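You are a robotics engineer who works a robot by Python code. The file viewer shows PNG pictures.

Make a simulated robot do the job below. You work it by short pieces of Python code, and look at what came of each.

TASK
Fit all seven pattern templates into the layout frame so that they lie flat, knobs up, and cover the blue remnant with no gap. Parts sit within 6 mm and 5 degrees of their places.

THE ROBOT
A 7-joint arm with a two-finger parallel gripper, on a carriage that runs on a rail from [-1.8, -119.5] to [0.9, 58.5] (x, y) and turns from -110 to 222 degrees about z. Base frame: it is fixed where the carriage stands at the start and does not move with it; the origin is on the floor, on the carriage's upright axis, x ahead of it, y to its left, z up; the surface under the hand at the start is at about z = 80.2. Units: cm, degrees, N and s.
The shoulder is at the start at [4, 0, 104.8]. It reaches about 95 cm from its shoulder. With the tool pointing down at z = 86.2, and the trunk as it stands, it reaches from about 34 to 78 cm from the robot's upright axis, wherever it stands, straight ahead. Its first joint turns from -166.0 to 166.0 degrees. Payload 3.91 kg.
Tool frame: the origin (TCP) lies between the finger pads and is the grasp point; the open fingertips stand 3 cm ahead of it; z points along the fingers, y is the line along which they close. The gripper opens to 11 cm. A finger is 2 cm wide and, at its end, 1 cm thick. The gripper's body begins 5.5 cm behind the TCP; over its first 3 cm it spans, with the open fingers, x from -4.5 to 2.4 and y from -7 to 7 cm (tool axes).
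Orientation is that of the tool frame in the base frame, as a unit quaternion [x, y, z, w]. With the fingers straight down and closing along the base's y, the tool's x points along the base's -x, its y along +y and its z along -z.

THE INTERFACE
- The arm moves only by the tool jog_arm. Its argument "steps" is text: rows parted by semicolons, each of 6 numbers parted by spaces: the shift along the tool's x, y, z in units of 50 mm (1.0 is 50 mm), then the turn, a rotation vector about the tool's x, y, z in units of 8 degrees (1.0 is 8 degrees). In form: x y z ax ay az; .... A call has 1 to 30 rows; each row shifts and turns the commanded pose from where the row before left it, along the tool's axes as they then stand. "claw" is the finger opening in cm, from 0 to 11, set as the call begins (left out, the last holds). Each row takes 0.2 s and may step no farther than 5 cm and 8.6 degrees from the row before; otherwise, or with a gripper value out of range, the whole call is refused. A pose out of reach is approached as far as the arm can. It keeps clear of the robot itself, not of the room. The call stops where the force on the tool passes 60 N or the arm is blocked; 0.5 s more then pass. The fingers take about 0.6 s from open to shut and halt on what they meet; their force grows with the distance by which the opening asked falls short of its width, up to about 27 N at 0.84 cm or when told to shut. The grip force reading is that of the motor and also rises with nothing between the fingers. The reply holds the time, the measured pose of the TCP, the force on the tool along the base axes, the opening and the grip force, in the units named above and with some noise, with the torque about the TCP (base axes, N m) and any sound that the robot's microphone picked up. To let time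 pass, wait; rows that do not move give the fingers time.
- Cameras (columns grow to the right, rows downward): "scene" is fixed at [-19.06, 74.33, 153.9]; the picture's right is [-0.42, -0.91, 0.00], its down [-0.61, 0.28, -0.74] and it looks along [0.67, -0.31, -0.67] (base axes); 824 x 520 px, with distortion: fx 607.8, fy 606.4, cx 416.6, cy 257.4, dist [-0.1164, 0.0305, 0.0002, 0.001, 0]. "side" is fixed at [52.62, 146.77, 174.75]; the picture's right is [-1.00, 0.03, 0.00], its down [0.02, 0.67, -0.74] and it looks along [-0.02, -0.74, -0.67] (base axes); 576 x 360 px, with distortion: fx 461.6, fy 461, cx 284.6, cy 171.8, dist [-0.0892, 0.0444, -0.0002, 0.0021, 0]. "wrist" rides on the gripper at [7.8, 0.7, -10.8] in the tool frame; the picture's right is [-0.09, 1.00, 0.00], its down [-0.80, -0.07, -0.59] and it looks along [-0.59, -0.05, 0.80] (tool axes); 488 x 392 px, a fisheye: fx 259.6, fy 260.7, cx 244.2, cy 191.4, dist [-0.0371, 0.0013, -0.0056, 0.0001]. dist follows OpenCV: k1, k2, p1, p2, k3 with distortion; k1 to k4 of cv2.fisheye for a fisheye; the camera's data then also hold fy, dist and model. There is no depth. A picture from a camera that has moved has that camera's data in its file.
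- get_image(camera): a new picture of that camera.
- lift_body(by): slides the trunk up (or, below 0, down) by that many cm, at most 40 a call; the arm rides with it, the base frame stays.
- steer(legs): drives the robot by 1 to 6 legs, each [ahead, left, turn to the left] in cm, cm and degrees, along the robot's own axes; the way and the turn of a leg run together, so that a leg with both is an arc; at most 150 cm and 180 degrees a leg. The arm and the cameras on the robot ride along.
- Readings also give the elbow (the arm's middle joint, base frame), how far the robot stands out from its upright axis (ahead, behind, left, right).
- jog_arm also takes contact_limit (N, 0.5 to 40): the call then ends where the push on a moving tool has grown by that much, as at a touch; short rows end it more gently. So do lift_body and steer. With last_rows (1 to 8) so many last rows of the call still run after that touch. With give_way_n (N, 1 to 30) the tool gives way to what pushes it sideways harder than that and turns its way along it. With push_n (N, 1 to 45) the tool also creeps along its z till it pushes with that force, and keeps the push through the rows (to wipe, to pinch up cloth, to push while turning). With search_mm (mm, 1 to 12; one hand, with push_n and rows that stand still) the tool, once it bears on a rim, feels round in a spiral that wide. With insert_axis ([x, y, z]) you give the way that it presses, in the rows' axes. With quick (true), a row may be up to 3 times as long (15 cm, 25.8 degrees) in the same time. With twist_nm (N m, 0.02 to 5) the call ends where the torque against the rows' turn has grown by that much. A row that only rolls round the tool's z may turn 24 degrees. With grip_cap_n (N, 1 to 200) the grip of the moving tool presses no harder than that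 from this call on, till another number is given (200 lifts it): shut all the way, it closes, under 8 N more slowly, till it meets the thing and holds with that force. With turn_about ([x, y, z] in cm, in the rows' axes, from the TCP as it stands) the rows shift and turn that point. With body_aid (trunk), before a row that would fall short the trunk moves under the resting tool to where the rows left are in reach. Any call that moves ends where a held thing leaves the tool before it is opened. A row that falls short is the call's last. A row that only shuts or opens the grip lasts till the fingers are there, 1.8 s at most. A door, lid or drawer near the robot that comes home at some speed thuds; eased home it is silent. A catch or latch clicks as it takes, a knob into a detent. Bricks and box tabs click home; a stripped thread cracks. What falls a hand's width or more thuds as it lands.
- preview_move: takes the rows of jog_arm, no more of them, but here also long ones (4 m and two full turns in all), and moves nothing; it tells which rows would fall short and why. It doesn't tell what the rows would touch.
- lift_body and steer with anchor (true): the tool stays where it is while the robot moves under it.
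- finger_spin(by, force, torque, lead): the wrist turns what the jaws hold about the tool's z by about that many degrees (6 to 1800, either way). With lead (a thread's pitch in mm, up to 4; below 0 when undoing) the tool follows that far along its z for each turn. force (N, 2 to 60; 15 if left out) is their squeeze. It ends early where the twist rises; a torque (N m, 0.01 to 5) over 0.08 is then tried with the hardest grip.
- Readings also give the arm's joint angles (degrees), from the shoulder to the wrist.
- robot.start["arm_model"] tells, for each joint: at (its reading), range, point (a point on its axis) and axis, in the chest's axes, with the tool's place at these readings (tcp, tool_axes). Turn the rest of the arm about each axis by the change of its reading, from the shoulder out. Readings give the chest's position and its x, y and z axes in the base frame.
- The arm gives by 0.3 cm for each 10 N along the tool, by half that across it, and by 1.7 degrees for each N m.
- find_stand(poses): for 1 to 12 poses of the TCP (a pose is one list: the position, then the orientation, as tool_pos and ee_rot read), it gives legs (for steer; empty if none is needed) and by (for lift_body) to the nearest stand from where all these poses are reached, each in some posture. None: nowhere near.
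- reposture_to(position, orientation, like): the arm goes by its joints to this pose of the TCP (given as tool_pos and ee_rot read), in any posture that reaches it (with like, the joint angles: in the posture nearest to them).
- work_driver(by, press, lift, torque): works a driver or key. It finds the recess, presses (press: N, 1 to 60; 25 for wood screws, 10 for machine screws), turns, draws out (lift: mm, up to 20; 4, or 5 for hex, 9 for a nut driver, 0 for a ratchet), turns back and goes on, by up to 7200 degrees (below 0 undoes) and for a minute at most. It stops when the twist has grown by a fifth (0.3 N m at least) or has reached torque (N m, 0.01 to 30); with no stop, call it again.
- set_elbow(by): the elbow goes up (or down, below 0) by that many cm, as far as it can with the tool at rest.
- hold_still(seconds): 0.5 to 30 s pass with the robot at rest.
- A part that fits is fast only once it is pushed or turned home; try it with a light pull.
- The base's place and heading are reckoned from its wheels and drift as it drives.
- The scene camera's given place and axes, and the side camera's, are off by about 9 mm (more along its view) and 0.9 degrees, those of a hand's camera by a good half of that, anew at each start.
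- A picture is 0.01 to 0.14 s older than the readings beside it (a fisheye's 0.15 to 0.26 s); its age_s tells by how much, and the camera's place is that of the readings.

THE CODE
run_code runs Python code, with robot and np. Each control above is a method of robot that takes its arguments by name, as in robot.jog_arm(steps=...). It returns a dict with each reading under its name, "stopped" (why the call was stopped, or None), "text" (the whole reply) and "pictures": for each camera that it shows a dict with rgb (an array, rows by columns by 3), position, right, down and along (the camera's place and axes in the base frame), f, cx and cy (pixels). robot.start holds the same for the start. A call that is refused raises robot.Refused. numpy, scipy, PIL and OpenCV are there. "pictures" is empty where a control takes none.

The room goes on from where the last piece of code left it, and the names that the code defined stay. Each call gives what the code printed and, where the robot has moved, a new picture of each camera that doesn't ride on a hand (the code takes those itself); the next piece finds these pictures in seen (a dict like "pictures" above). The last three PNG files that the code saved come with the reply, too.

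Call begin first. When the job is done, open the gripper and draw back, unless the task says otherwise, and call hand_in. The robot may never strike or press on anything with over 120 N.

Request:
begin()

```text
The code runs in /workdir/runs/start0.
time_s: 0.0
tool_pos: [46.43, -1.93, 106.85]
ee_rot: [0.0, 1.0, 0.001, 0.0]
ft_force: [-0.6, -0.6, 1.2]
moment: [-0.02, -0.02, -0.01]
gripper_width: 11.01
finger_force: 0.0
joint angles: [-18.4, 9.2, -23.2, 111.0, 4.2, 60.6, -6.6]
elbow: [13.58, 1.53, 141.62]
trunk travel left (down, up): [-49.3, 9.7]
robot x, y, heading: [0.29, -0.08, -0.2]
stands out: [51.2, 20.9, 79.6, 140.7]
chest position: [-0.0, 0.09, 104.76]
chest axes: [[1.0, 0.0, 0.0], [0.0, 1.0, 0.0], [0.0, 0.0, 1.0]]
at 0 s; pictures: scene, side
```

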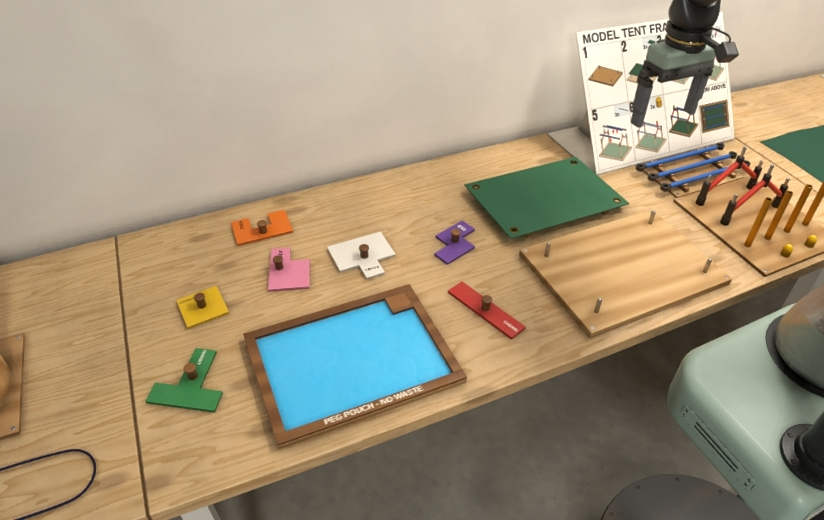

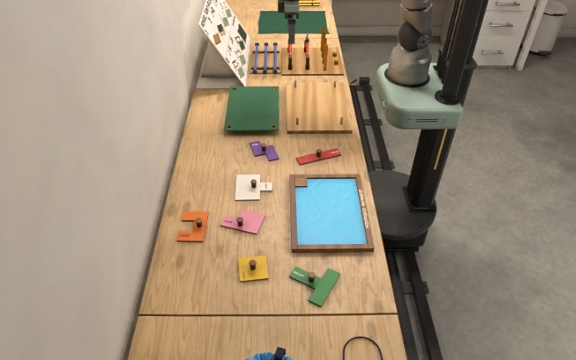

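```python
import cv2, json
from PIL import Image
print({k:v for k,v in robot.start.items() if k not in('pictures',)})
for k,p in robot.start['pictures'].items():
    print(k,{a:b for a,b in p.items() if a!='rgb'})
im=robot.start['pictures']['scene']['rgb']
Image.fromarray(im[190:460,130:550]).resize((1470,945),Image.LANCZOS).save('a.png')
im=robot.start['pictures']['side']['rgb']
Image.fromarray(im[125:320,165:395]).resize((1150,975),Image.LANCZOS).save('b.png')
r=robot.get_image(camera='wrist')
print(r.keys())
p=r['pictures']['wrist']
print({a:b for a,b in p.items() if a!='rgb'})
Image.fromarray(p['rgb']).save('c.png')
```

```text
{'stopped': None, 'text': 'time_s: 0.0\ntool_pos: [46.43, -1.93, 106.85]\nee_rot: [0.0, 1.0, 0.001, 0.0]\nft_force: [-0.6, -0.6, 1.2]\nmoment: [-0.02, -0.02, -0.01]\ngripper_width: 11.01\nfinger_force: 0.0\njoint angles: [-18.4, 9.2, -23.2, 111.0, 4.2, 60.6, -6.6]\nelbow: [13.58, 1.53, 141.62]\ntrunk travel left (down, up): [-49.3, 9.7]\nrobot x, y, heading: [0.29, -0.08, -0.2]\nstands out: [51.2, 20.9, 79.6, 140.7]\nchest position: [-0.0, 0.09, 104.76]\nchest axes: [[1.0, 0.0, 0.0], [0.0, 1.0, 0.0], [0.0, 0.0, 1.0]]', 'time_s': 0.0, 'tool_pos': [46.43, -1.93, 106.85], 'ee_rot': [0.0, 1.0, 0.001, 0.0], 'ft_force': [-0.6, -0.6, 1.2], 'moment': [-0.02, -0.02, -0.01], 'gripper_width': 11.01, 'finger_force': 0.0, 'joint angles': [-18.4, 9.2, -23.2, 111.0, 4.2, 60.6, -6.6], 'elbow': [13.58, 1.53, 141.62], 'trunk travel left (down, up)': [-49.3, 9.7], 'robot x, y, heading': [0.29, -0.08, -0.2], 'stands out': [51.2, 20.9, 79.6, 140.7], 'chest position': [-0.0, 0.09, 104.76], 'chest axes': [[1.0, 0.0, 0.0], [0.0, 1.0, 0.0], [0.0, 0.0, 1.0]], 'arm_model': {'at': [-18.39, 9.21, -23.23, 111.0, 4.17, 60.6, -6.62], 'range': [[-164.0, 164.0], [-84.0, 118.0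], [-147.0, 147.0], [2.0, 147.0], [-164.0, 164.0], [-115.0, 115.0], [-172.0, 172.0]], 'point': [[4.0, 0.0, -16.0], [4.0, 0.0, 0.0], [5.73, 0.58, 11.25], [13.49, 1.58, 36.95], [25.33, 0.49, 34.58], [46.52, -1.97, 22.56], [46.51, -1.97, 15.56]], 'axis': [[0.0, 0.0, -1.0], [-0.3155, 0.9489, 0.0], [0.1518, 0.0505, 0.9871], [0.0796, 0.9948, -0.0631], [0.8653, -0.1004, -0.491], [0.1154, 0.9933, 0.0002], [-0.0001, 0.0002, -1.0]], 'slides': [False, False, False, False, False, False, False], 'tcp': [46.51, -1.97, 2.06], 'tool_axes': [[-1.0, 0.0001, 0.0001], [0.0001, 1.0, 0.0002], [-0.0001, 0.0002, -1.0]]}}
scene {'position': array([-19.06,  74.33, 153.9 ]), 'right': array([-0.4186, -0.9082,  0.    ]), 'down': array([-0.6096,  0.2809, -0.7413]), 'along': array([ 0.6732, -0.3103, -0.6712]), 'f': 607.8, 'cx': 416.6, 'cy': 257.4, 'fy': 606.4, 'dist': array([-0.1164,  0.0305,  0.0002,  0.001 ,  0.    ]), 'model': 'radial', 'age_s': 0.019}
wrist {'position': array([ 38.69,  -1.31, 117.76]), 'right': array([ 8.810e-02,  9.961e-01, -4.000e-04]), 'down': array([ 0.8003, -0.0704,  0.5954]), 'along': array([ 0.593 , -0.0528, -0.8035]), 'f': 259.6, 'cx': 244.2, 'cy': 191.4, 'fy': 260.7, 'dist': array([-0.0371,  0.0013, -0.0056,  0.0001]), 'model': 'fisheye', 'age_s': 0.196}
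side {'position': array([ 52.62, 146.77, 174.75]), 'right': array([-0.9995,  0.0316,  0.    ]), 'down': array([ 0.0212,  0.6722, -0.7401]), 'along': array([-0.0234, -0.7397, -0.6725]), 'f': 461.6, 'cx': 284.6, 'cy': 171.8, 'fy': 461.0, 'dist': array([-0.0892,  0.0444, -0.0002,  0.0021,  0.    ]), 'model': 'radial', 'age_s': 0.031}
dict_keys(['stopped', 'text', 'taken', 'pictures'])
{'position': array([ 38.69,  -1.31, 117.76]), 'right': array([ 8.810e-02,  9.961e-01, -4.000e-04]), 'down': array([ 0.8003, -0.0704,  0.5954]), 'along': array([ 0.593 , -0.0528, -0.8035]), 'f': 259.6, 'cx': 244.2, 'cy': 191.4, 'fy': 260.7, 'dist': array([-0.0371,  0.0013, -0.0056,  0.0001]), 'model': 'fisheye', 'age_s': 0.196}
at 0 s; pictures: a.png, b.png, c.png
```

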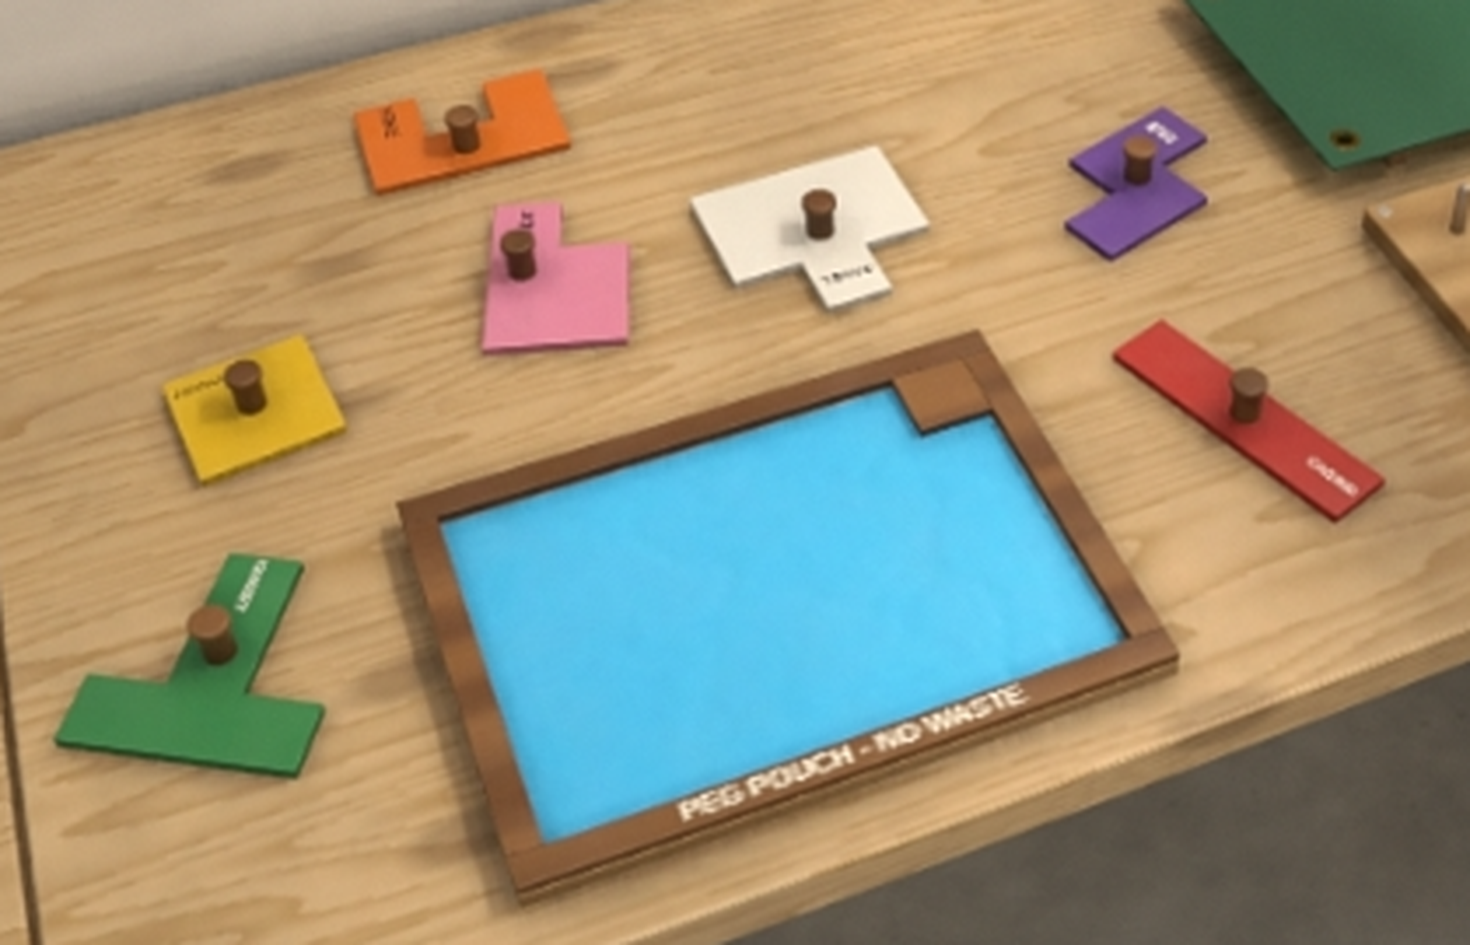

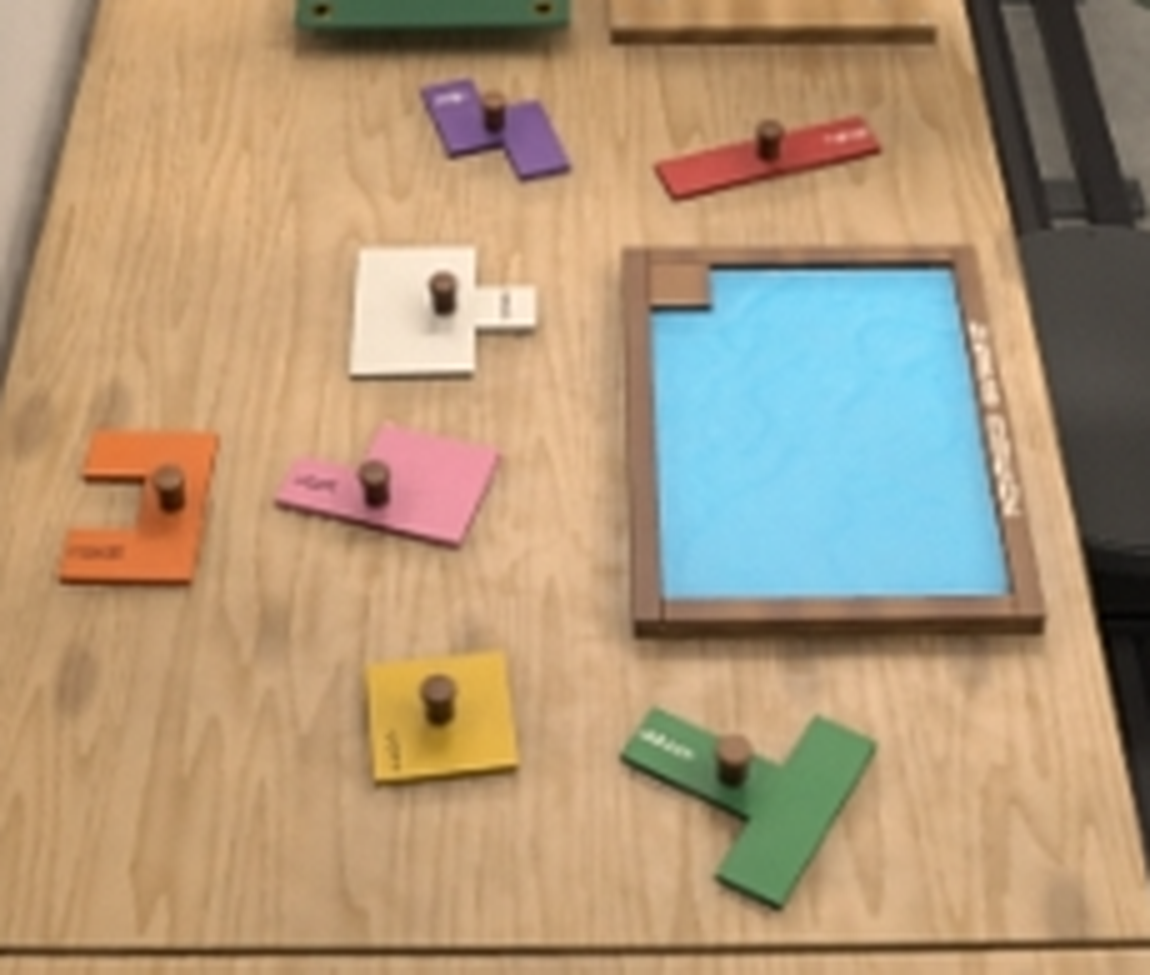

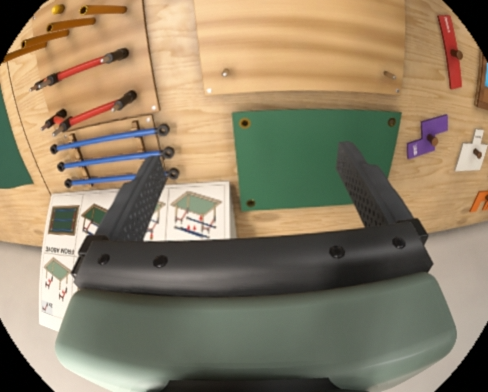

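```python
from scipy.spatial.transform import Rotation as Rot
def proj(p,P):
    P=np.asarray(P,float); d=P-np.asarray(p['position'])
    x=d@np.asarray(p['right']); y=d@np.asarray(p['down']); z=d@np.asarray(p['along'])
    k=p['dist']
    if p['model']=='fisheye':
        r=np.hypot(x,y)+1e-12; th=np.arctan2(r,z)
        td=th*(1+k[0]*th**2+k[1]*th**4+k[2]*th**6+k[3]*th**8)
        u=x/r*td; v=y/r*td
    else:
        a=x/z;b=y/z;r2=a*a+b*b
        s=1+k[0]*r2+k[1]*r2**2+k[4]*r2**3
        u=a*s+2*k[2]*a*b+k[3]*(r2+2*a*a); v=b*s+k[2]*(r2+2*b*b)+2*k[3]*a*b
    return np.stack([u*p['f']+p['cx'],v*p['fy']+p['cy']],-1)
def ray(p,uv):
    uv=np.asarray(uv,float).reshape(-1,1,2)
    K=np.array([[p['f'],0,p['cx']],[0,p['fy'],p['cy']],[0,0,1]])
    if p['model']=='fisheye': n=cv2.fisheye.undistortPoints(uv,K,np.asarray(p['dist'],float))
    else: n=cv2.undistortPointsIter(uv,K,np.asarray(p['dist'],float),None,None,(3,50,1e-9)) if hasattr(cv2,'undistortPointsIter') else cv2.undistortPoints(uv,K,np.asarray(p['dist'],float))
    n=n.reshape(-1,2)
    d=n[:,:1]*np.asarray(p['right'])+n[:,1:]*np.asarray(p['down'])+np.asarray(p['along'])
    return d/np.linalg.norm(d,axis=1,keepdims=True)
def hit(p,uv,z):
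    d=ray(p,uv); o=np.asarray(p['position']); return o+d*((z-o[2])/d[:,2:3])
def ortho(p,x0,x1,y0,y1,z,s=15,grid=5):
    # picture up = +x, left = +y
    xs=x1-(np.arange(int((x1-x0)*s))+.5)/s; ys=y1-(np.arange(int((y1-y0)*s))+.5)/s
    X,Y=np.meshgrid(xs,ys,indexing='ij')
    uv=proj(p,np.stack([X,Y,np.full_like(X,z)],-1)).astype(np.float32)
    o=cv2.remap(p['rgb'],uv[...,0],uv[...,1],cv2.INTER_CUBIC)
    if grid:
        for x in np.arange(np.ceil(x0/grid)*grid,x1,grid):
            r=int((x1-x)*s); cv2.line(o,(0,r),(12,r),(0,0,0),1); cv2.putText(o,'%g'%x,(14,r+4),0,.4,(0,0,0),1)
            for y in np.arange(np.ceil(y0/grid)*grid,y1,grid):
                cv2.circle(o,(int((y1-y)*s),r),1,(0,0,0),-1)
        for y in np.arange(np.ceil(y0/grid)*grid,y1,grid):
            c=int((y1-y)*s); cv2.line(o,(c,0),(c,12),(0,0,0),1); cv2.putText(o,'%g'%y,(c-8,24),0,.4,(0,0,0),1)
    return o
def save(a,n): Image.fromarray(np.ascontiguousarray(a)).save(n)
S0=robot.start['pictures']
save(ortho(S0['scene'],20,85,15,95,80.6),'a.png')
save(ortho(S0['side'],20,85,15,95,80.6),'b.png')
```

```text
at 0 s; pictures: a.png, b.png
```

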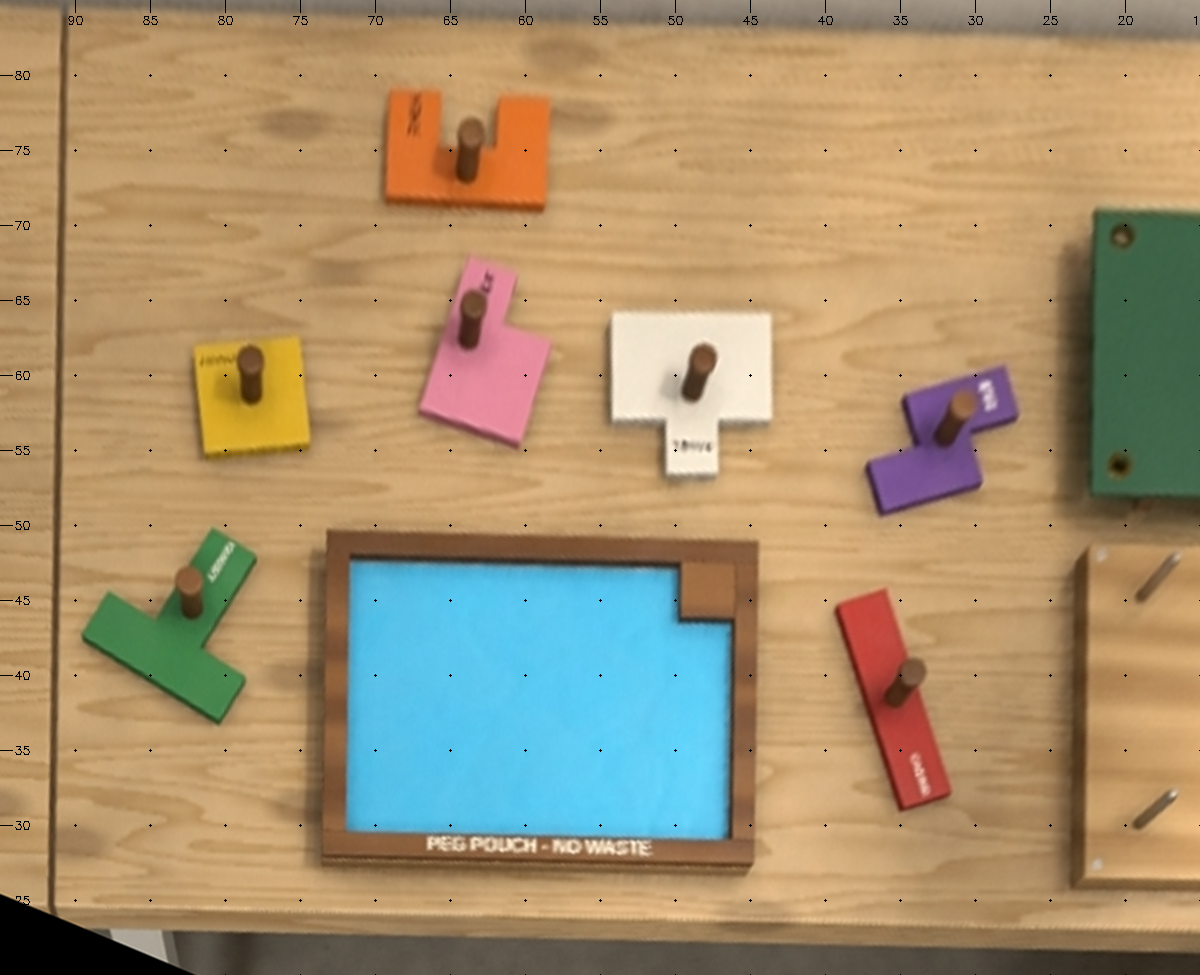

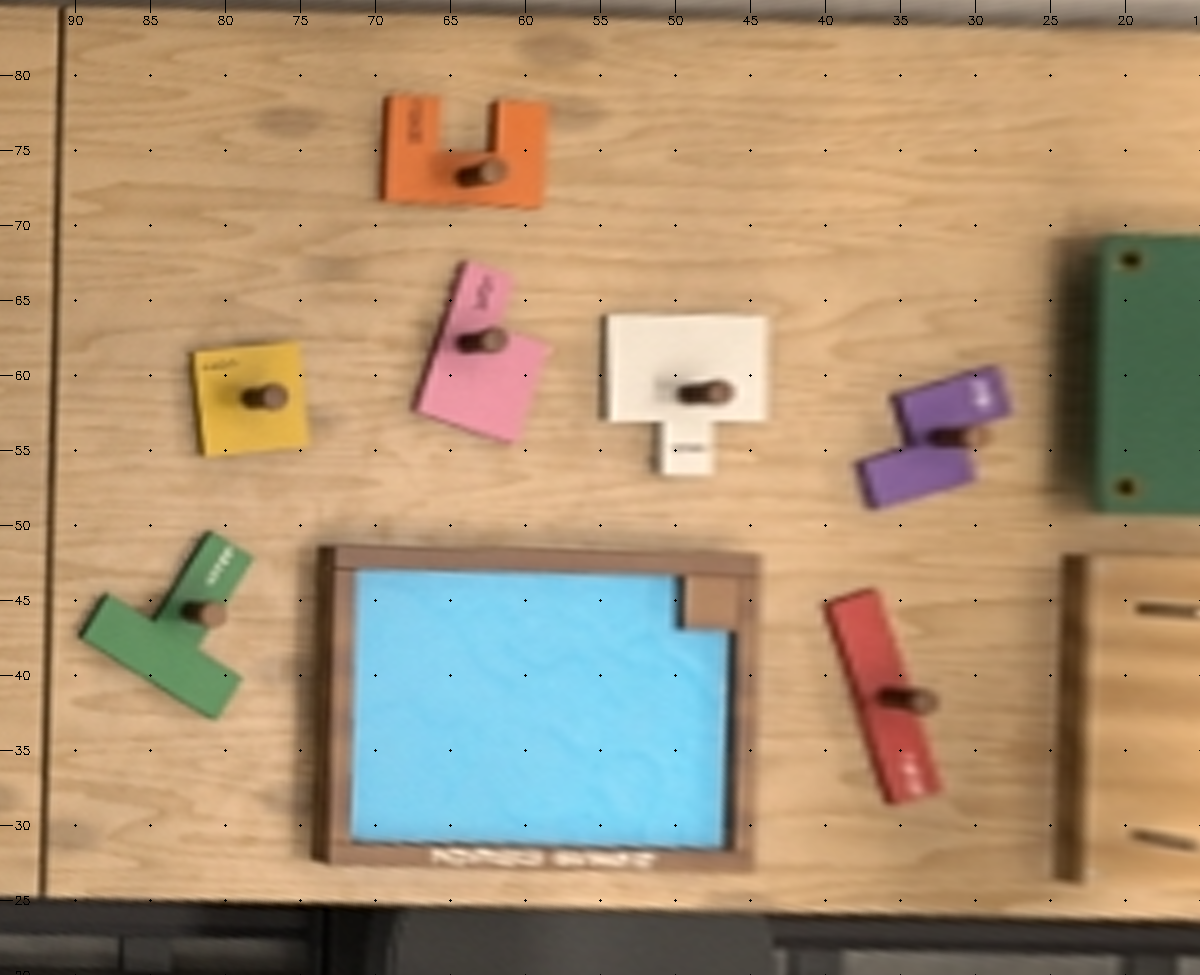

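```python
shapes={'orange':[(0,0),(0,2),(1,0),(1,1),(1,2)],'pink':[(0,0),(1,0),(1,1),(2,0),(2,1)],
'white':[(0,0),(0,1),(0,2),(1,0),(1,1),(1,2),(2,1)],'yellow':[(0,0),(0,1),(1,0),(1,1)],
'green':[(0,1),(1,1),(2,0),(2,1),(2,2)],'purple':[(0,1),(0,2),(1,0),(1,1)],'red':[(0,0),(1,0),(2,0),(3,0)]}
def rots(c):
    out=[];seen_=set()
    for k in range(4):
        m=min(c); n=tuple(sorted((a-m[0],b-m[1]) for a,b in c))
        if n not in seen_: seen_.add(n); out.append((k,n))
        c=[(-b,a) for a,b in c]  # ccw in picture
    return out
RR={n:rots(c) for n,c in shapes.items()}
board={(r,c) for r in range(5) for c in range(7)}-{(0,6)}
sols=[]
def rec(free,left,cur):
    if not left: sols.append(dict(cur)); return
    m=min(free)
    for n in left:
        for k,c in RR[n]:
            cs={(a+m[0],b+m[1]) for a,b in c}
            if cs<=free: rec(free-cs,[x for x in left if x!=n],cur+[(n,(k,cs))])
rec(board,list(shapes),[])
print(len(sols))
L={'orange':'O','pink':'P','white':'W','yellow':'Y','green':'G','purple':'V','red':'R'}
for s in sols:
    g=[['#']*7 for _ in range(5)]
    for n,(k,cs) in s.items():
        for r,c in cs: g[r][c]=L[n]
    print('\n'.join(' '.join(r) for r in g),{n:v[0] for n,v in s.items()});print()
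```

```text
1
R R R R G V #
Y Y G G G V V
Y Y O O G W V
P P P O W W W
P P O O W W W {'red': 1, 'green': 1, 'purple': 1, 'yellow': 0, 'orange': 1, 'white': 2, 'pink': 3}
at 0 s; pictures: none, as the robot has not moved
```

```python
def Rdown(yaw):
    return Rot.from_euler('z',yaw,degrees=True)*Rot.from_quat([0,1,0,0])
pts=[(73.3,63.7),(44.3,82.2),(58.5,78.3),(62.2,63.7),(58.7,48.7),(55.8,32),(38.3,35.3),(34.6,66),(34.6,59),(34.6,51.5),(45.5,64)]
poses=[[x,y,84]+list(Rdown(0).as_quat()) for x,y in pts]
r=robot.find_stand(poses=poses); print(r['text'])
poses=[[x,y,95]+list(Rdown(0).as_quat()) for x,y in pts]
r=robot.find_stand(poses=poses); print(r['text'])
import time
```

```text
legs: [[0.82, 53.06, 0.0]]
by: 0.0
legs: [[0.82, 53.06, 0.0]]
by: 0.0
at 0 s; pictures: scene, side
```

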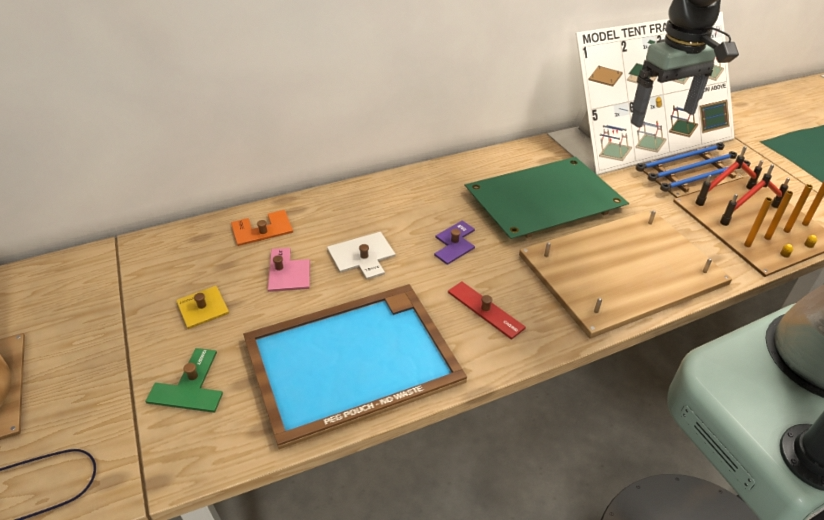

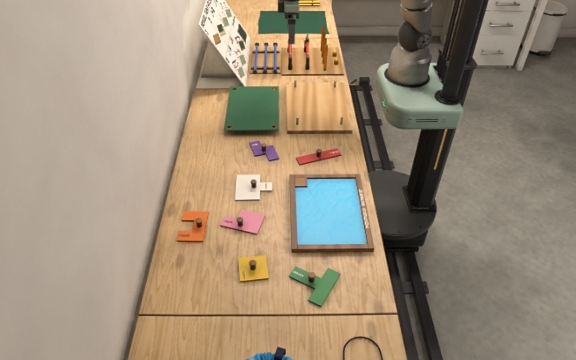

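```python
r=robot.steer(legs=[[0.64,42,0]]); print(r['text'])
ST=r
poses=[[x,y,84]+list(Rdown(0).as_quat()) for x,y in pts]
print(robot.find_stand(poses=poses)['text'])
w=robot.get_image(camera='wrist')['pictures']['wrist']
save(cv2.resize(w['rgb'],None,fx=2,fy=2,interpolation=cv2.INTER_CUBIC),'a.png')
```

```text
time_s: 2.7
tool_pos: [47.13, 40.32, 106.84]
ee_rot: [0.006, 1.0, 0.0, -0.001]
ft_force: [0.4, 0.9, 0.5]
moment: [-0.02, 0.02, -0.01]
gripper_width: 11.01
finger_force: 0.1
joint angles: [-18.4, 9.2, -23.2, 111.0, 4.2, 60.6, -6.6]
elbow: [14.05, 44.34, 141.51]
trunk travel left (down, up): [-49.3, 9.7]
robot x, y, heading: [0.86, 42.7, -0.4]
stands out: [51.2, 20.9, 36.7, 183.4]
chest position: [0.61, 42.8, 104.77]
chest axes: [[0.9999, -0.011, 0.0], [0.011, 0.9999, 0.0001], [0.0, -0.0001, 1.0]]
legs: [[0.04, 7.07, 0.0]]
by: 0.0
at 3 s; pictures: scene, side, a.png
```

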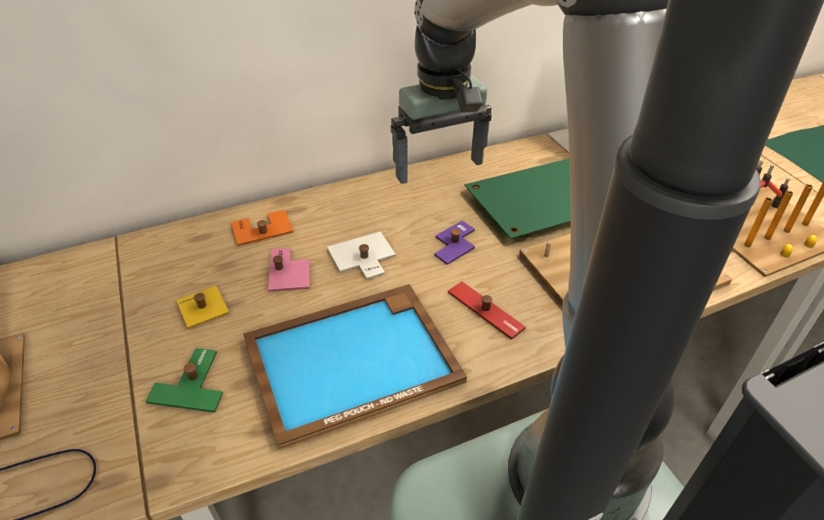

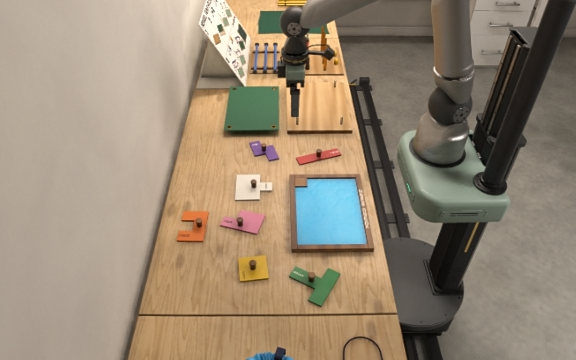

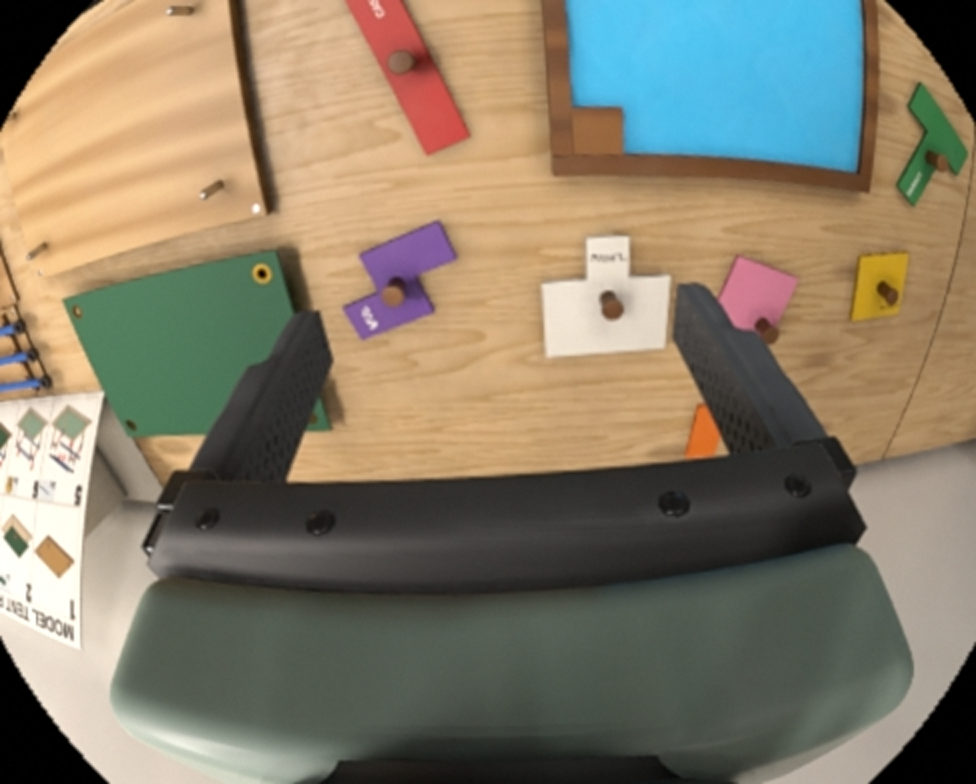

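```python
def pose(r): return np.array(r['tool_pos'],float), Rot.from_quat(r['ee_rot'])
def yaw_of(R):
    m=(R*Rot.from_quat([0,1,0,0]).inv()).as_matrix(); return np.degrees(np.arctan2(m[1,0],m[0,0]))
def mkrows(p0,R0,way,step=3.0,rot=7.0):
    rows=[]
    for p1,R1 in way:
        p1=np.array(p1,float); rv=(R0.inv()*R1).as_rotvec()
        n=max(1,int(np.ceil(np.linalg.norm(p1-p0)/step)),int(np.ceil(np.degrees(np.linalg.norm(rv))/rot)))
        for i in range(n):
            Ri=R0*Rot.from_rotvec(rv*i/n)
            rows.append(list(Ri.inv().apply((p1-p0)/n)/5)+list(np.degrees(rv)/n/8))
        p0,R0=p1,R1
    return rows
def txt(rows): return '; '.join(' '.join('%.5f'%v for v in r) for r in rows)
def brief(r):
    p,R=pose(r); z=R.apply([0,0,1])
    return 'pos %s yaw %.1f tilt(%.2f,%.2f) F %s w %.2f gf %.1f stop %s J %s'%(np.round(p,2),yaw_of(R),np.degrees(z[0]),np.degrees(z[1]),r['ft_force'],r['gripper_width'],r['finger_force'],r['stopped'],r['joint angles'])
p0,R0=pose(ST)
for x,y in pts:
    rows=mkrows(p0,R0,[([x,y,84],Rdown(0))],step=100,rot=100)
    print((x,y),robot.preview_move(steps=txt(rows))['text'])
for i in range(4):
    r=robot.hold_still(seconds=0.5); print(brief(r))
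print(r['text'])
```

```text
(73.3, 63.7) every row is in reach
(44.3, 82.2) every row is in reach
(58.5, 78.3) every row is in reach
(62.2, 63.7) every row is in reach
(58.7, 48.7) every row is in reach
(55.8, 32) every row is in reach
(38.3, 35.3) every row is in reach
(34.6, 66) every row is in reach
(34.6, 59) every row is in reach
(34.6, 51.5) every row is in reach
(45.5, 64) every row is in reach
pos [ 47.17  40.3  106.76] yaw -0.7 tilt(-0.11,0.00) F [-0.9, -0.1, 0.2] w 11.01 gf 0.1 stop None J [-18.4, 9.2, -23.2, 111.0, 4.2, 60.6, -6.6]
pos [ 47.17  40.31 106.76] yaw -0.7 tilt(-0.11,0.00) F [0.3, 1.1, 0.4] w 11.01 gf 0.1 stop None J [-18.4, 9.2, -23.2, 111.0, 4.2, 60.6, -6.6]
pos [ 47.17  40.31 106.76] yaw -0.7 tilt(-0.11,0.00) F [0.5, 0.8, 0.0] w 11.01 gf 0.1 stop None J [-18.4, 9.2, -23.2, 111.0, 4.2, 60.6, -6.6]
pos [ 47.17  40.31 106.76] yaw -0.7 tilt(-0.11,0.00) F [-0.5, 0.0, 0.3] w 11.01 gf 0.0 stop None J [-18.4, 9.2, -23.2, 111.0, 4.2, 60.6, -6.6]
time_s: 4.8
tool_pos: [47.17, 40.31, 106.76]
ee_rot: [0.006, 1.0, 0.0, -0.001]
ft_force: [-0.5, 0.0, 0.3]
mean force: [0.34, -0.18, -0.42]
moment: [0.0, -0.04, -0.03]
gripper_width: 11.01
finger_force: 0.0
joint angles: [-18.4, 9.2, -23.2, 111.0, 4.2, 60.6, -6.6]
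elbow: [14.05, 44.34, 141.51]
trunk travel left (down, up): [-49.3, 9.7]
robot x, y, heading: [0.9, 42.82, -0.6]
stands out: [51.2, 20.9, 36.6, 183.5]
chest position: [0.54, 42.89, 104.74]
chest axes: [[0.9999, -0.011, 0.0], [0.011, 0.9999, 0.0], [0.0, 0.0, 1.0]]
at 5 s; pictures: scene, side
```

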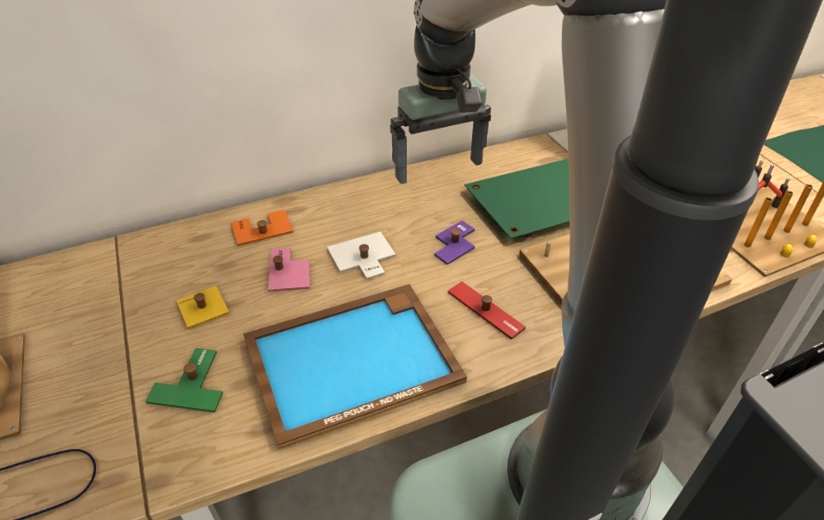

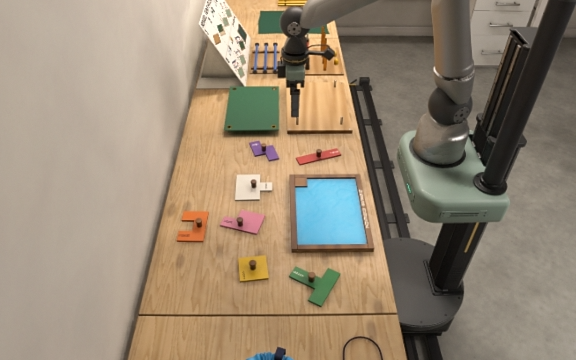

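```python
ST=r
VIEWS=[]
def jog(rows,**kw):
    global ST
    for i in range(0,len(rows),30):
        ST=robot.jog_arm(steps=txt(rows[i:i+30]),**kw)
        if ST['stopped']: print('STOP',ST['stopped']); break
    return ST
def go(way,step=3.0,rot=7.0,settle=2,**kw):
    p0,R0=pose(ST)
    rows=mkrows(p0,R0,way,step,rot)+[[0]*6]*settle
    return jog(rows,**kw)
def goy(p,yaw,**kw):
    # split the turn so that it does not take the short way round by mistake
    p0,R0=pose(ST); y0=yaw_of(R0); p=np.array(p,float)
    n=max(1,int(np.ceil(abs(yaw-y0)/90)))
    return go([(p0+(p-p0)*(i+1)/n,Rdown(y0+(yaw-y0)*(i+1)/n)) for i in range(n)],**kw)
def snap(tag=''):
    global ST
    ST=robot.hold_still(seconds=0.5)
    w=robot.get_image(camera='wrist')['pictures']['wrist']
    w=dict(w); w['tp'],w['tR']=pose(ST); w['tag']=tag; w['J']=ST['joint angles']; w['gw']=ST['gripper_width']
    VIEWS.append(w); return w
def up(a,f=2): return cv2.resize(a,None,fx=f,fy=f,interpolation=cv2.INTER_CUBIC)
for p,y in [((42,58,100),0),((40,55,92),0),((42,58,96),45)]:
    goy(p,y); w=snap('cal'); print(p,y,brief(ST))
for i,n in enumerate('abc'): save(up(VIEWS[i]['rgb']),n+'.png')
print(ST['text'])
```

```text
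(42, 58, 100) 0 pos [ 41.79  57.83 100.56] yaw -0.1 tilt(-0.11,-0.11) F [0.1, -0.9, 0.6] w 11.01 gf 0.0 stop None J [-33.7, 10.3, -12.2, 120.5, 2.7, 49.4, 19.6]
(40, 55, 92) 0 pos [39.98 55.02 91.31] yaw 0.2 tilt(0.11,0.46) F [0.8, 0.4, 0.1] w 11.01 gf 0.1 stop None J [-29.4, 17.2, -11.0, 130.3, 6.6, 32.7, 12.5]
(42, 58, 96) 45 pos [42.23 58.38 96.19] yaw 44.9 tilt(0.04,-0.11) F [-0.1, 0.3, -1.2] w 11.01 gf 0.1 stop None J [-24.6, 15.0, -1.8, 122.3, 0.5, 42.8, -23.0]
time_s: 11.3
tool_pos: [42.23, 58.38, 96.19]
ee_rot: [-0.382, 0.924, -0.001, 0.0]
ft_force: [-0.1, 0.3, -1.2]
mean force: [-0.04, -0.05, 0.25]
moment: [-0.04, 0.01, 0.03]
gripper_width: 11.01
finger_force: 0.1
joint angles: [-24.6, 15.0, -1.8, 122.3, 0.5, 42.8, -23.0]
elbow: [16.83, 48.03, 140.24]
trunk travel left (down, up): [-49.3, 9.7]
robot x, y, heading: [0.9, 42.82, -0.6]
stands out: [47.2, 20.9, 36.6, 183.5]
chest position: [0.54, 42.89, 104.74]
chest axes: [[0.9999, -0.011, 0.0], [0.011, 0.9999, 0.0], [0.0, 0.0, 1.0]]
at 11 s; pictures: scene, side, a.png, b.png, c.png
```

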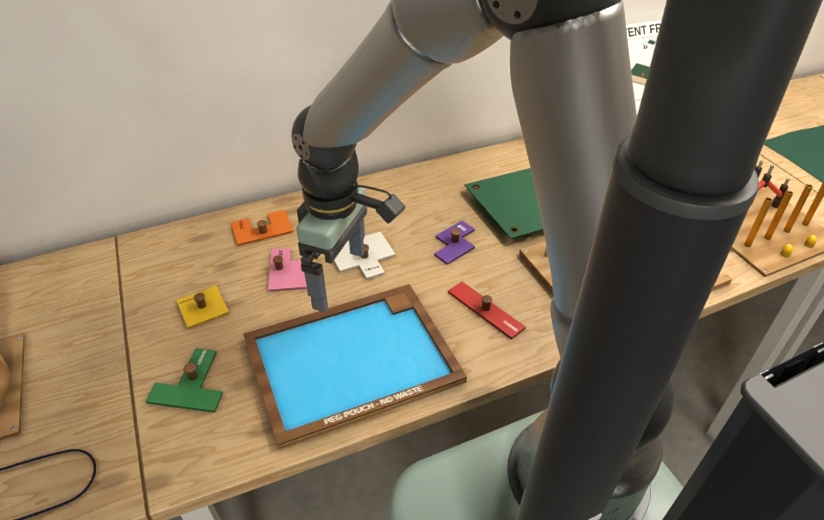

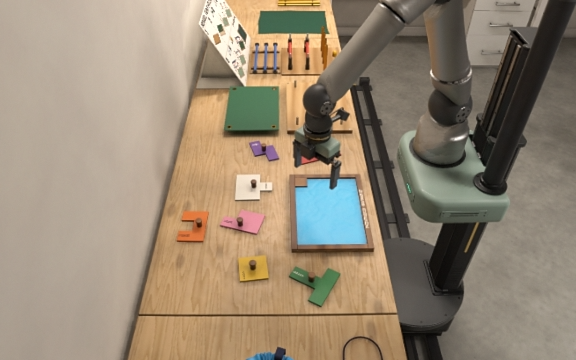

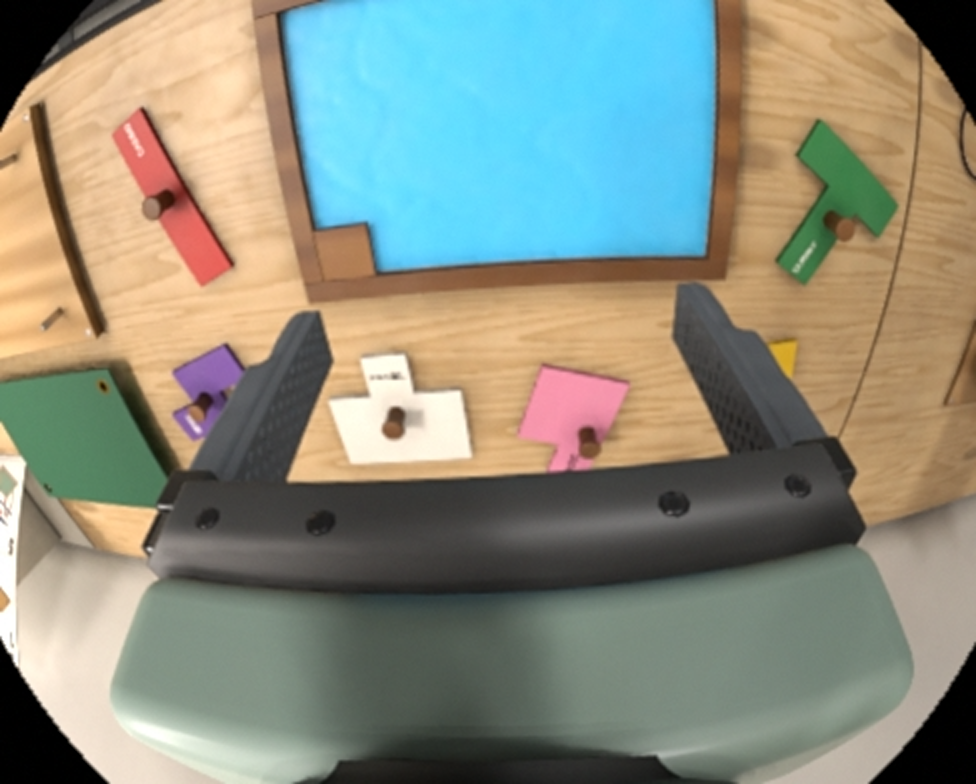

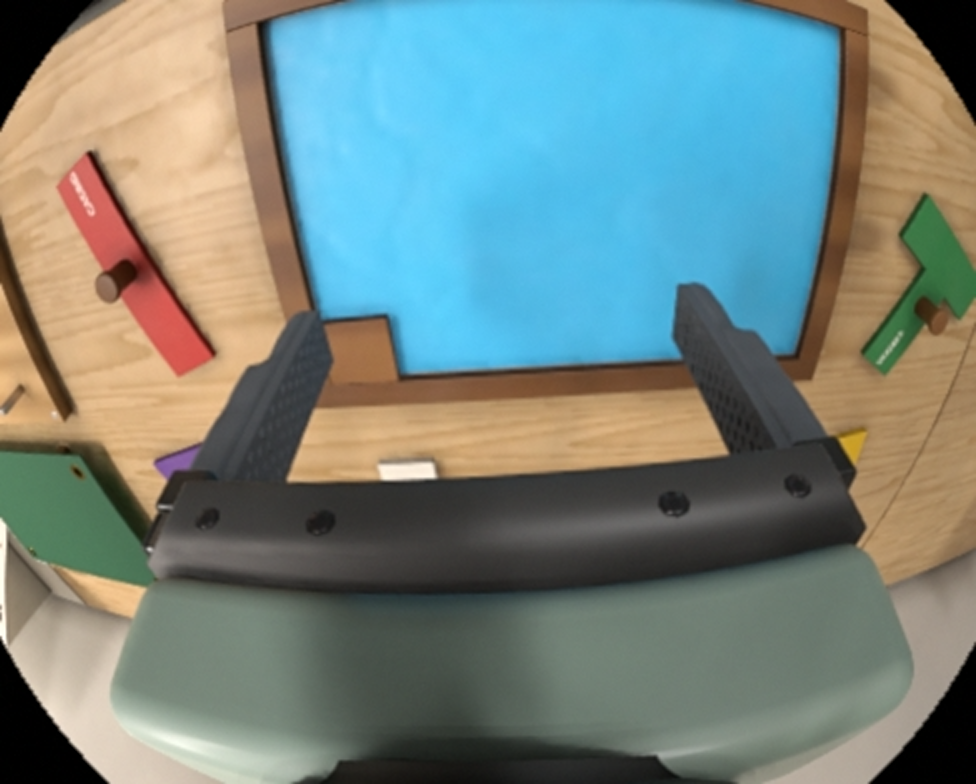

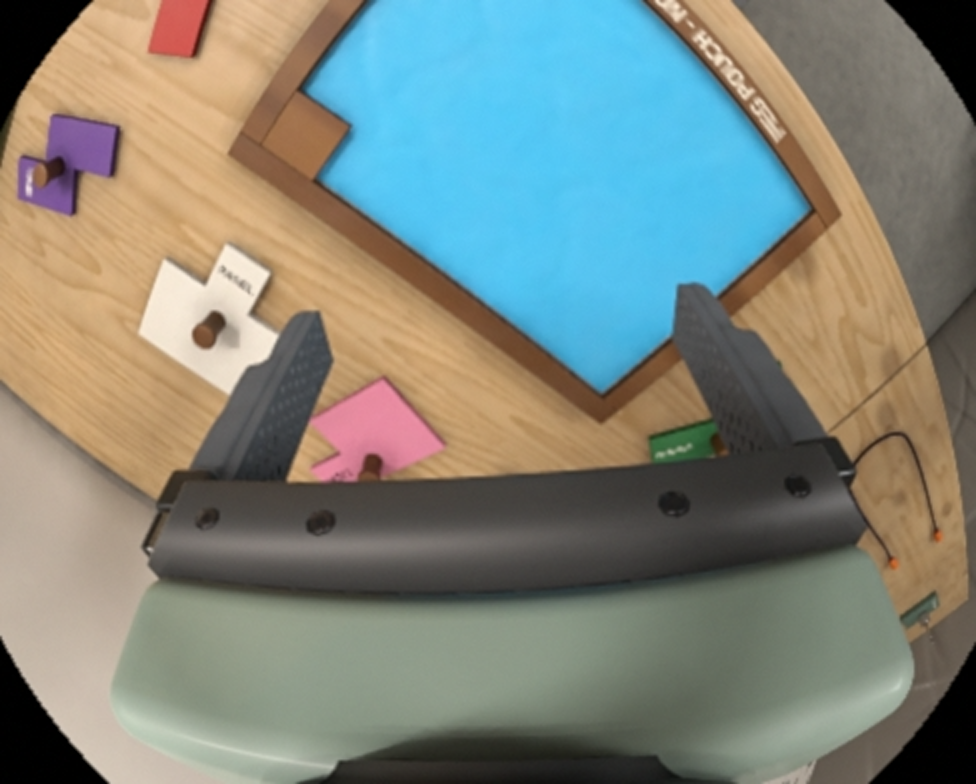

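```python
for i in range(2):
    ST=robot.hold_still(seconds=1); print('hold',brief(ST))
for i in range(2):
    jog([[0]*6]*3); print('zero',brief(ST))
def rel(d,dy=0,n=1,settle=3,**kw):
    p0,R0=pose(ST)
    return jog(mkrows(p0,R0,[(p0+np.array(d,float),Rot.from_euler('z',dy,degrees=True)*R0)],step=np.linalg.norm(d)/n+1e-6 if np.linalg.norm(d)>0 else 1)+[[0]*6]*settle,**kw)
for d in [(0.3,0,0),(0.3,0,0),(-0.3,0,0),(-0.3,0,0),(0,0.3,0),(0,-0.3,0),(0,0,2),(0,0,-2)]:
    rel(d); print(d,brief(ST))
```

```text
hold pos [42.23 58.38 96.19] yaw 44.8 tilt(0.04,-0.11) F [0.8, -0.5, 0.3] w 11.01 gf 0.0 stop None J [-24.6, 15.0, -1.8, 122.3, 0.5, 42.8, -23.0]
hold pos [42.23 58.38 96.19] yaw 44.8 tilt(0.04,-0.11) F [0.0, 0.4, -1.1] w 11.01 gf 0.1 stop None J [-24.6, 15.0, -1.8, 122.3, 0.5, 42.8, -23.0]
zero pos [42.23 58.38 96.19] yaw 44.8 tilt(0.04,-0.11) F [0.9, -0.3, -0.1] w 11.01 gf 0.1 stop None J [-24.6, 15.0, -1.8, 122.3, 0.5, 42.8, -23.0]
zero pos [42.23 58.38 96.19] yaw 44.9 tilt(0.09,-0.21) F [-0.4, 0.3, -0.3] w 11.01 gf 0.0 stop None J [-24.6, 15.0, -1.8, 122.3, 0.5, 42.8, -23.0]
(0.3, 0, 0) pos [42.58 58.17 96.06] yaw 44.8 tilt(-0.06,-0.15) F [-0.2, -0.5, 0.2] w 11.01 gf 0.0 stop None J [-24.5, 15.4, -1.8, 121.8, 0.5, 42.8, -23.1]
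(0.3, 0, 0) pos [42.86 58.24 96.15] yaw 44.8 tilt(-0.06,-0.15) F [0.0, -0.1, -1.0] w 11.01 gf 0.1 stop None J [-24.4, 15.6, -1.8, 121.4, 0.6, 43.1, -23.3]
(-0.3, 0, 0) pos [42.65 58.29 96.22] yaw 44.9 tilt(-0.11,-0.04) F [0.3, 0.8, -0.2] w 11.01 gf 0.0 stop None J [-24.4, 15.3, -1.8, 121.8, 0.5, 42.9, -23.2]
(-0.3, 0, 0) pos [42.27 58.32 96.27] yaw 44.8 tilt(-0.06,-0.15) F [0.0, 0.4, -0.1] w 11.01 gf 0.0 stop None J [-24.5, 14.9, -1.7, 122.3, 0.5, 42.8, -23.0]
(0, 0.3, 0) pos [42.25 58.61 96.17] yaw 44.9 tilt(-0.06,-0.15) F [0.1, 0.2, 0.3] w 11.01 gf 0.2 stop None J [-24.8, 15.0, -1.6, 122.1, 0.4, 42.9, -22.5]
(0, -0.3, 0) pos [42.31 58.31 96.28] yaw 44.8 tilt(0.04,-0.11) F [0.4, -0.1, -0.2] w 11.01 gf 0.0 stop None J [-24.5, 15.0, -1.7, 122.2, 0.5, 42.9, -23.0]
(0, 0, 2) pos [42.21 58.23 98.43] yaw 44.9 tilt(0.09,-0.21) F [0.1, -0.6, -0.7] w 11.01 gf 0.0 stop None J [-24.4, 12.7, -1.6, 121.0, 0.3, 46.3, -22.9]
(0, 0, -2) pos [42.29 58.12 96.54] yaw 44.9 tilt(0.09,-0.21) F [-0.3, -0.3, -0.6] w 11.01 gf 0.0 stop None J [-24.2, 14.7, -1.6, 122.2, 0.4, 43.2, -23.1]
at 22 s; pictures: scene, side
```

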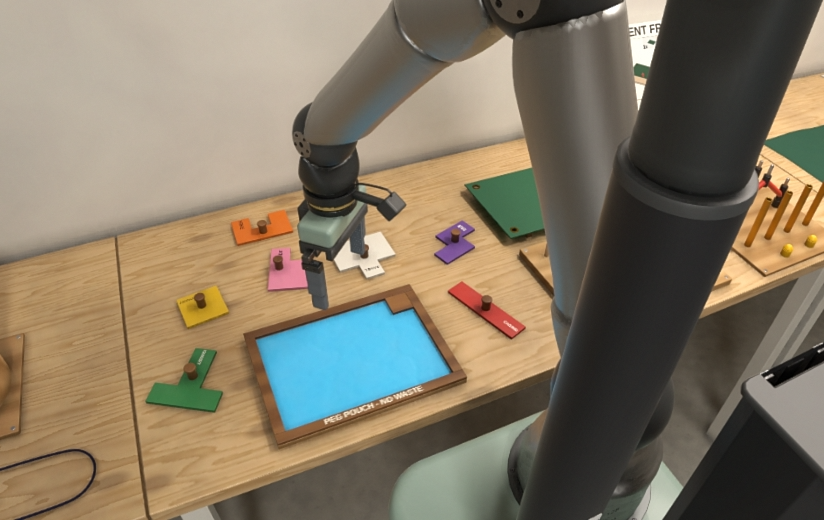

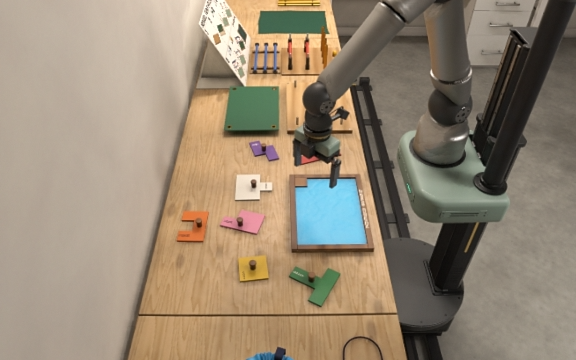

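```python
for p,y in [((42,58,96),90),((44,60,93),135),((46,56,97),-45),((44,58,95),-90),((42,56,92),-135),((48,58,104),0),((58,62,100),0),((62,74,93),0),((66,60,93),0),((58,44,93),0),((50,34,93),0),((44,42,91),0),((46,76,91),0)]:
    goy(p,y); w=snap('cal'); print(p,y,brief(ST))
def mosaic(vs,c=3):
    ims=[v['rgb'] for v in vs]
    while len(ims)%c: ims.append(np.zeros_like(ims[0]))
    return np.vstack([np.hstack(ims[i:i+c]) for i in range(0,len(ims),c)])
save(mosaic(VIEWS[3:9]),'a.png'); save(mosaic(VIEWS[9:]),'b.png')
```

```text
(42, 58, 96) 90 pos [42.02 58.15 95.72] yaw 90.2 tilt(-0.08,-0.08) F [0.0, 0.9, -0.5] w 11.01 gf 0.1 stop None J [-19.3, 15.1, 4.1, 123.3, -1.7, 41.7, -66.2]
(44, 60, 93) 135 pos [43.9  59.97 92.82] yaw 134.8 tilt(0.06,-0.15) F [0.2, -0.4, -0.3] w 11.01 gf 0.0 stop None J [-12.9, 21.5, 13.2, 119.8, -8.0, 39.5, -104.0]
(46, 56, 97) -45 pos [46.07 56.05 97.02] yaw -44.8 tilt(0.06,-0.15) F [0.4, 0.7, -1.1] w 11.01 gf 0.1 stop None J [-39.5, 19.1, -24.6, 116.9, 10.6, 46.1, 53.0]
(44, 58, 95) -90 pos [44.05 57.89 95.05] yaw -90.2 tilt(0.16,0.16) F [-0.1, 0.6, 0.7] w 11.01 gf 0.1 stop None J [-51.1, 21.0, -34.4, 120.4, 17.4, 43.1, 95.2]
(42, 56, 92) -135 pos [41.92 56.05 91.96] yaw -135.0 tilt(0.00,0.00) F [-0.3, 0.1, -0.1] w 11.01 gf 0.1 stop None J [-57.3, 24.0, -43.0, 126.1, 26.2, 38.9, 130.2]
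(48, 58, 104) 0 pos [ 47.92  58.04 103.81] yaw -0.1 tilt(-0.23,-0.11) F [-0.3, 0.2, -0.3] w 11.01 gf 0.1 stop None J [-35.3, 15.7, -18.1, 107.4, 5.6, 57.9, 14.3]
(58, 62, 100) 0 pos [ 58.02  61.59 100.33] yaw -0.1 tilt(0.23,-0.00) F [0.0, 0.5, -0.1] w 11.01 gf 0.1 stop None J [-32.4, 32.9, -17.7, 87.3, 10.8, 61.2, 11.6]
(62, 74, 93) 0 pos [61.78 74.57 92.88] yaw 0.2 tilt(-0.23,0.34) F [0.6, 0.4, 0.0] w 11.01 gf 0.0 stop None J [-37.2, 50.7, -14.2, 67.1, 12.6, 63.7, 21.5]
(66, 60, 93) 0 pos [66.3  60.11 93.08] yaw -0.2 tilt(-0.11,-0.11) F [0.0, 0.5, 0.8] w 11.01 gf 0.1 stop None J [-25.6, 48.7, -16.2, 71.1, 13.6, 62.1, 7.8]
(58, 44, 93) 0 pos [57.85 43.91 92.9 ] yaw 0.3 tilt(0.23,-0.11) F [1.0, -0.2, -0.1] w 11.01 gf 0.0 stop None J [-14.2, 34.0, -16.7, 98.8, 12.2, 48.7, -8.7]
(50, 34, 93) 0 pos [50.35 33.7  93.03] yaw -0.1 tilt(0.23,-0.00) F [-0.3, 0.0, -0.2] w 11.01 gf 0.1 stop None J [-4.1, 26.1, -18.0, 112.7, 11.6, 42.6, -21.1]
(44, 42, 91) 0 pos [43.61 41.92 91.08] yaw -0.2 tilt(-0.23,0.12) F [0.5, 0.2, 0.4] w 11.01 gf 0.0 stop None J [-16.2, 20.1, -19.2, 127.3, 11.8, 34.4, -12.3]
(46, 76, 91) 0 pos [46.05 76.01 91.02] yaw 0.2 tilt(-0.23,-0.00) F [0.6, -0.7, 0.1] w 11.01 gf 0.0 stop None J [-48.4, 35.1, -12.2, 99.6, 9.9, 46.4, 30.6]
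at 59 s; pictures: scene, side, a.png, b.png
```

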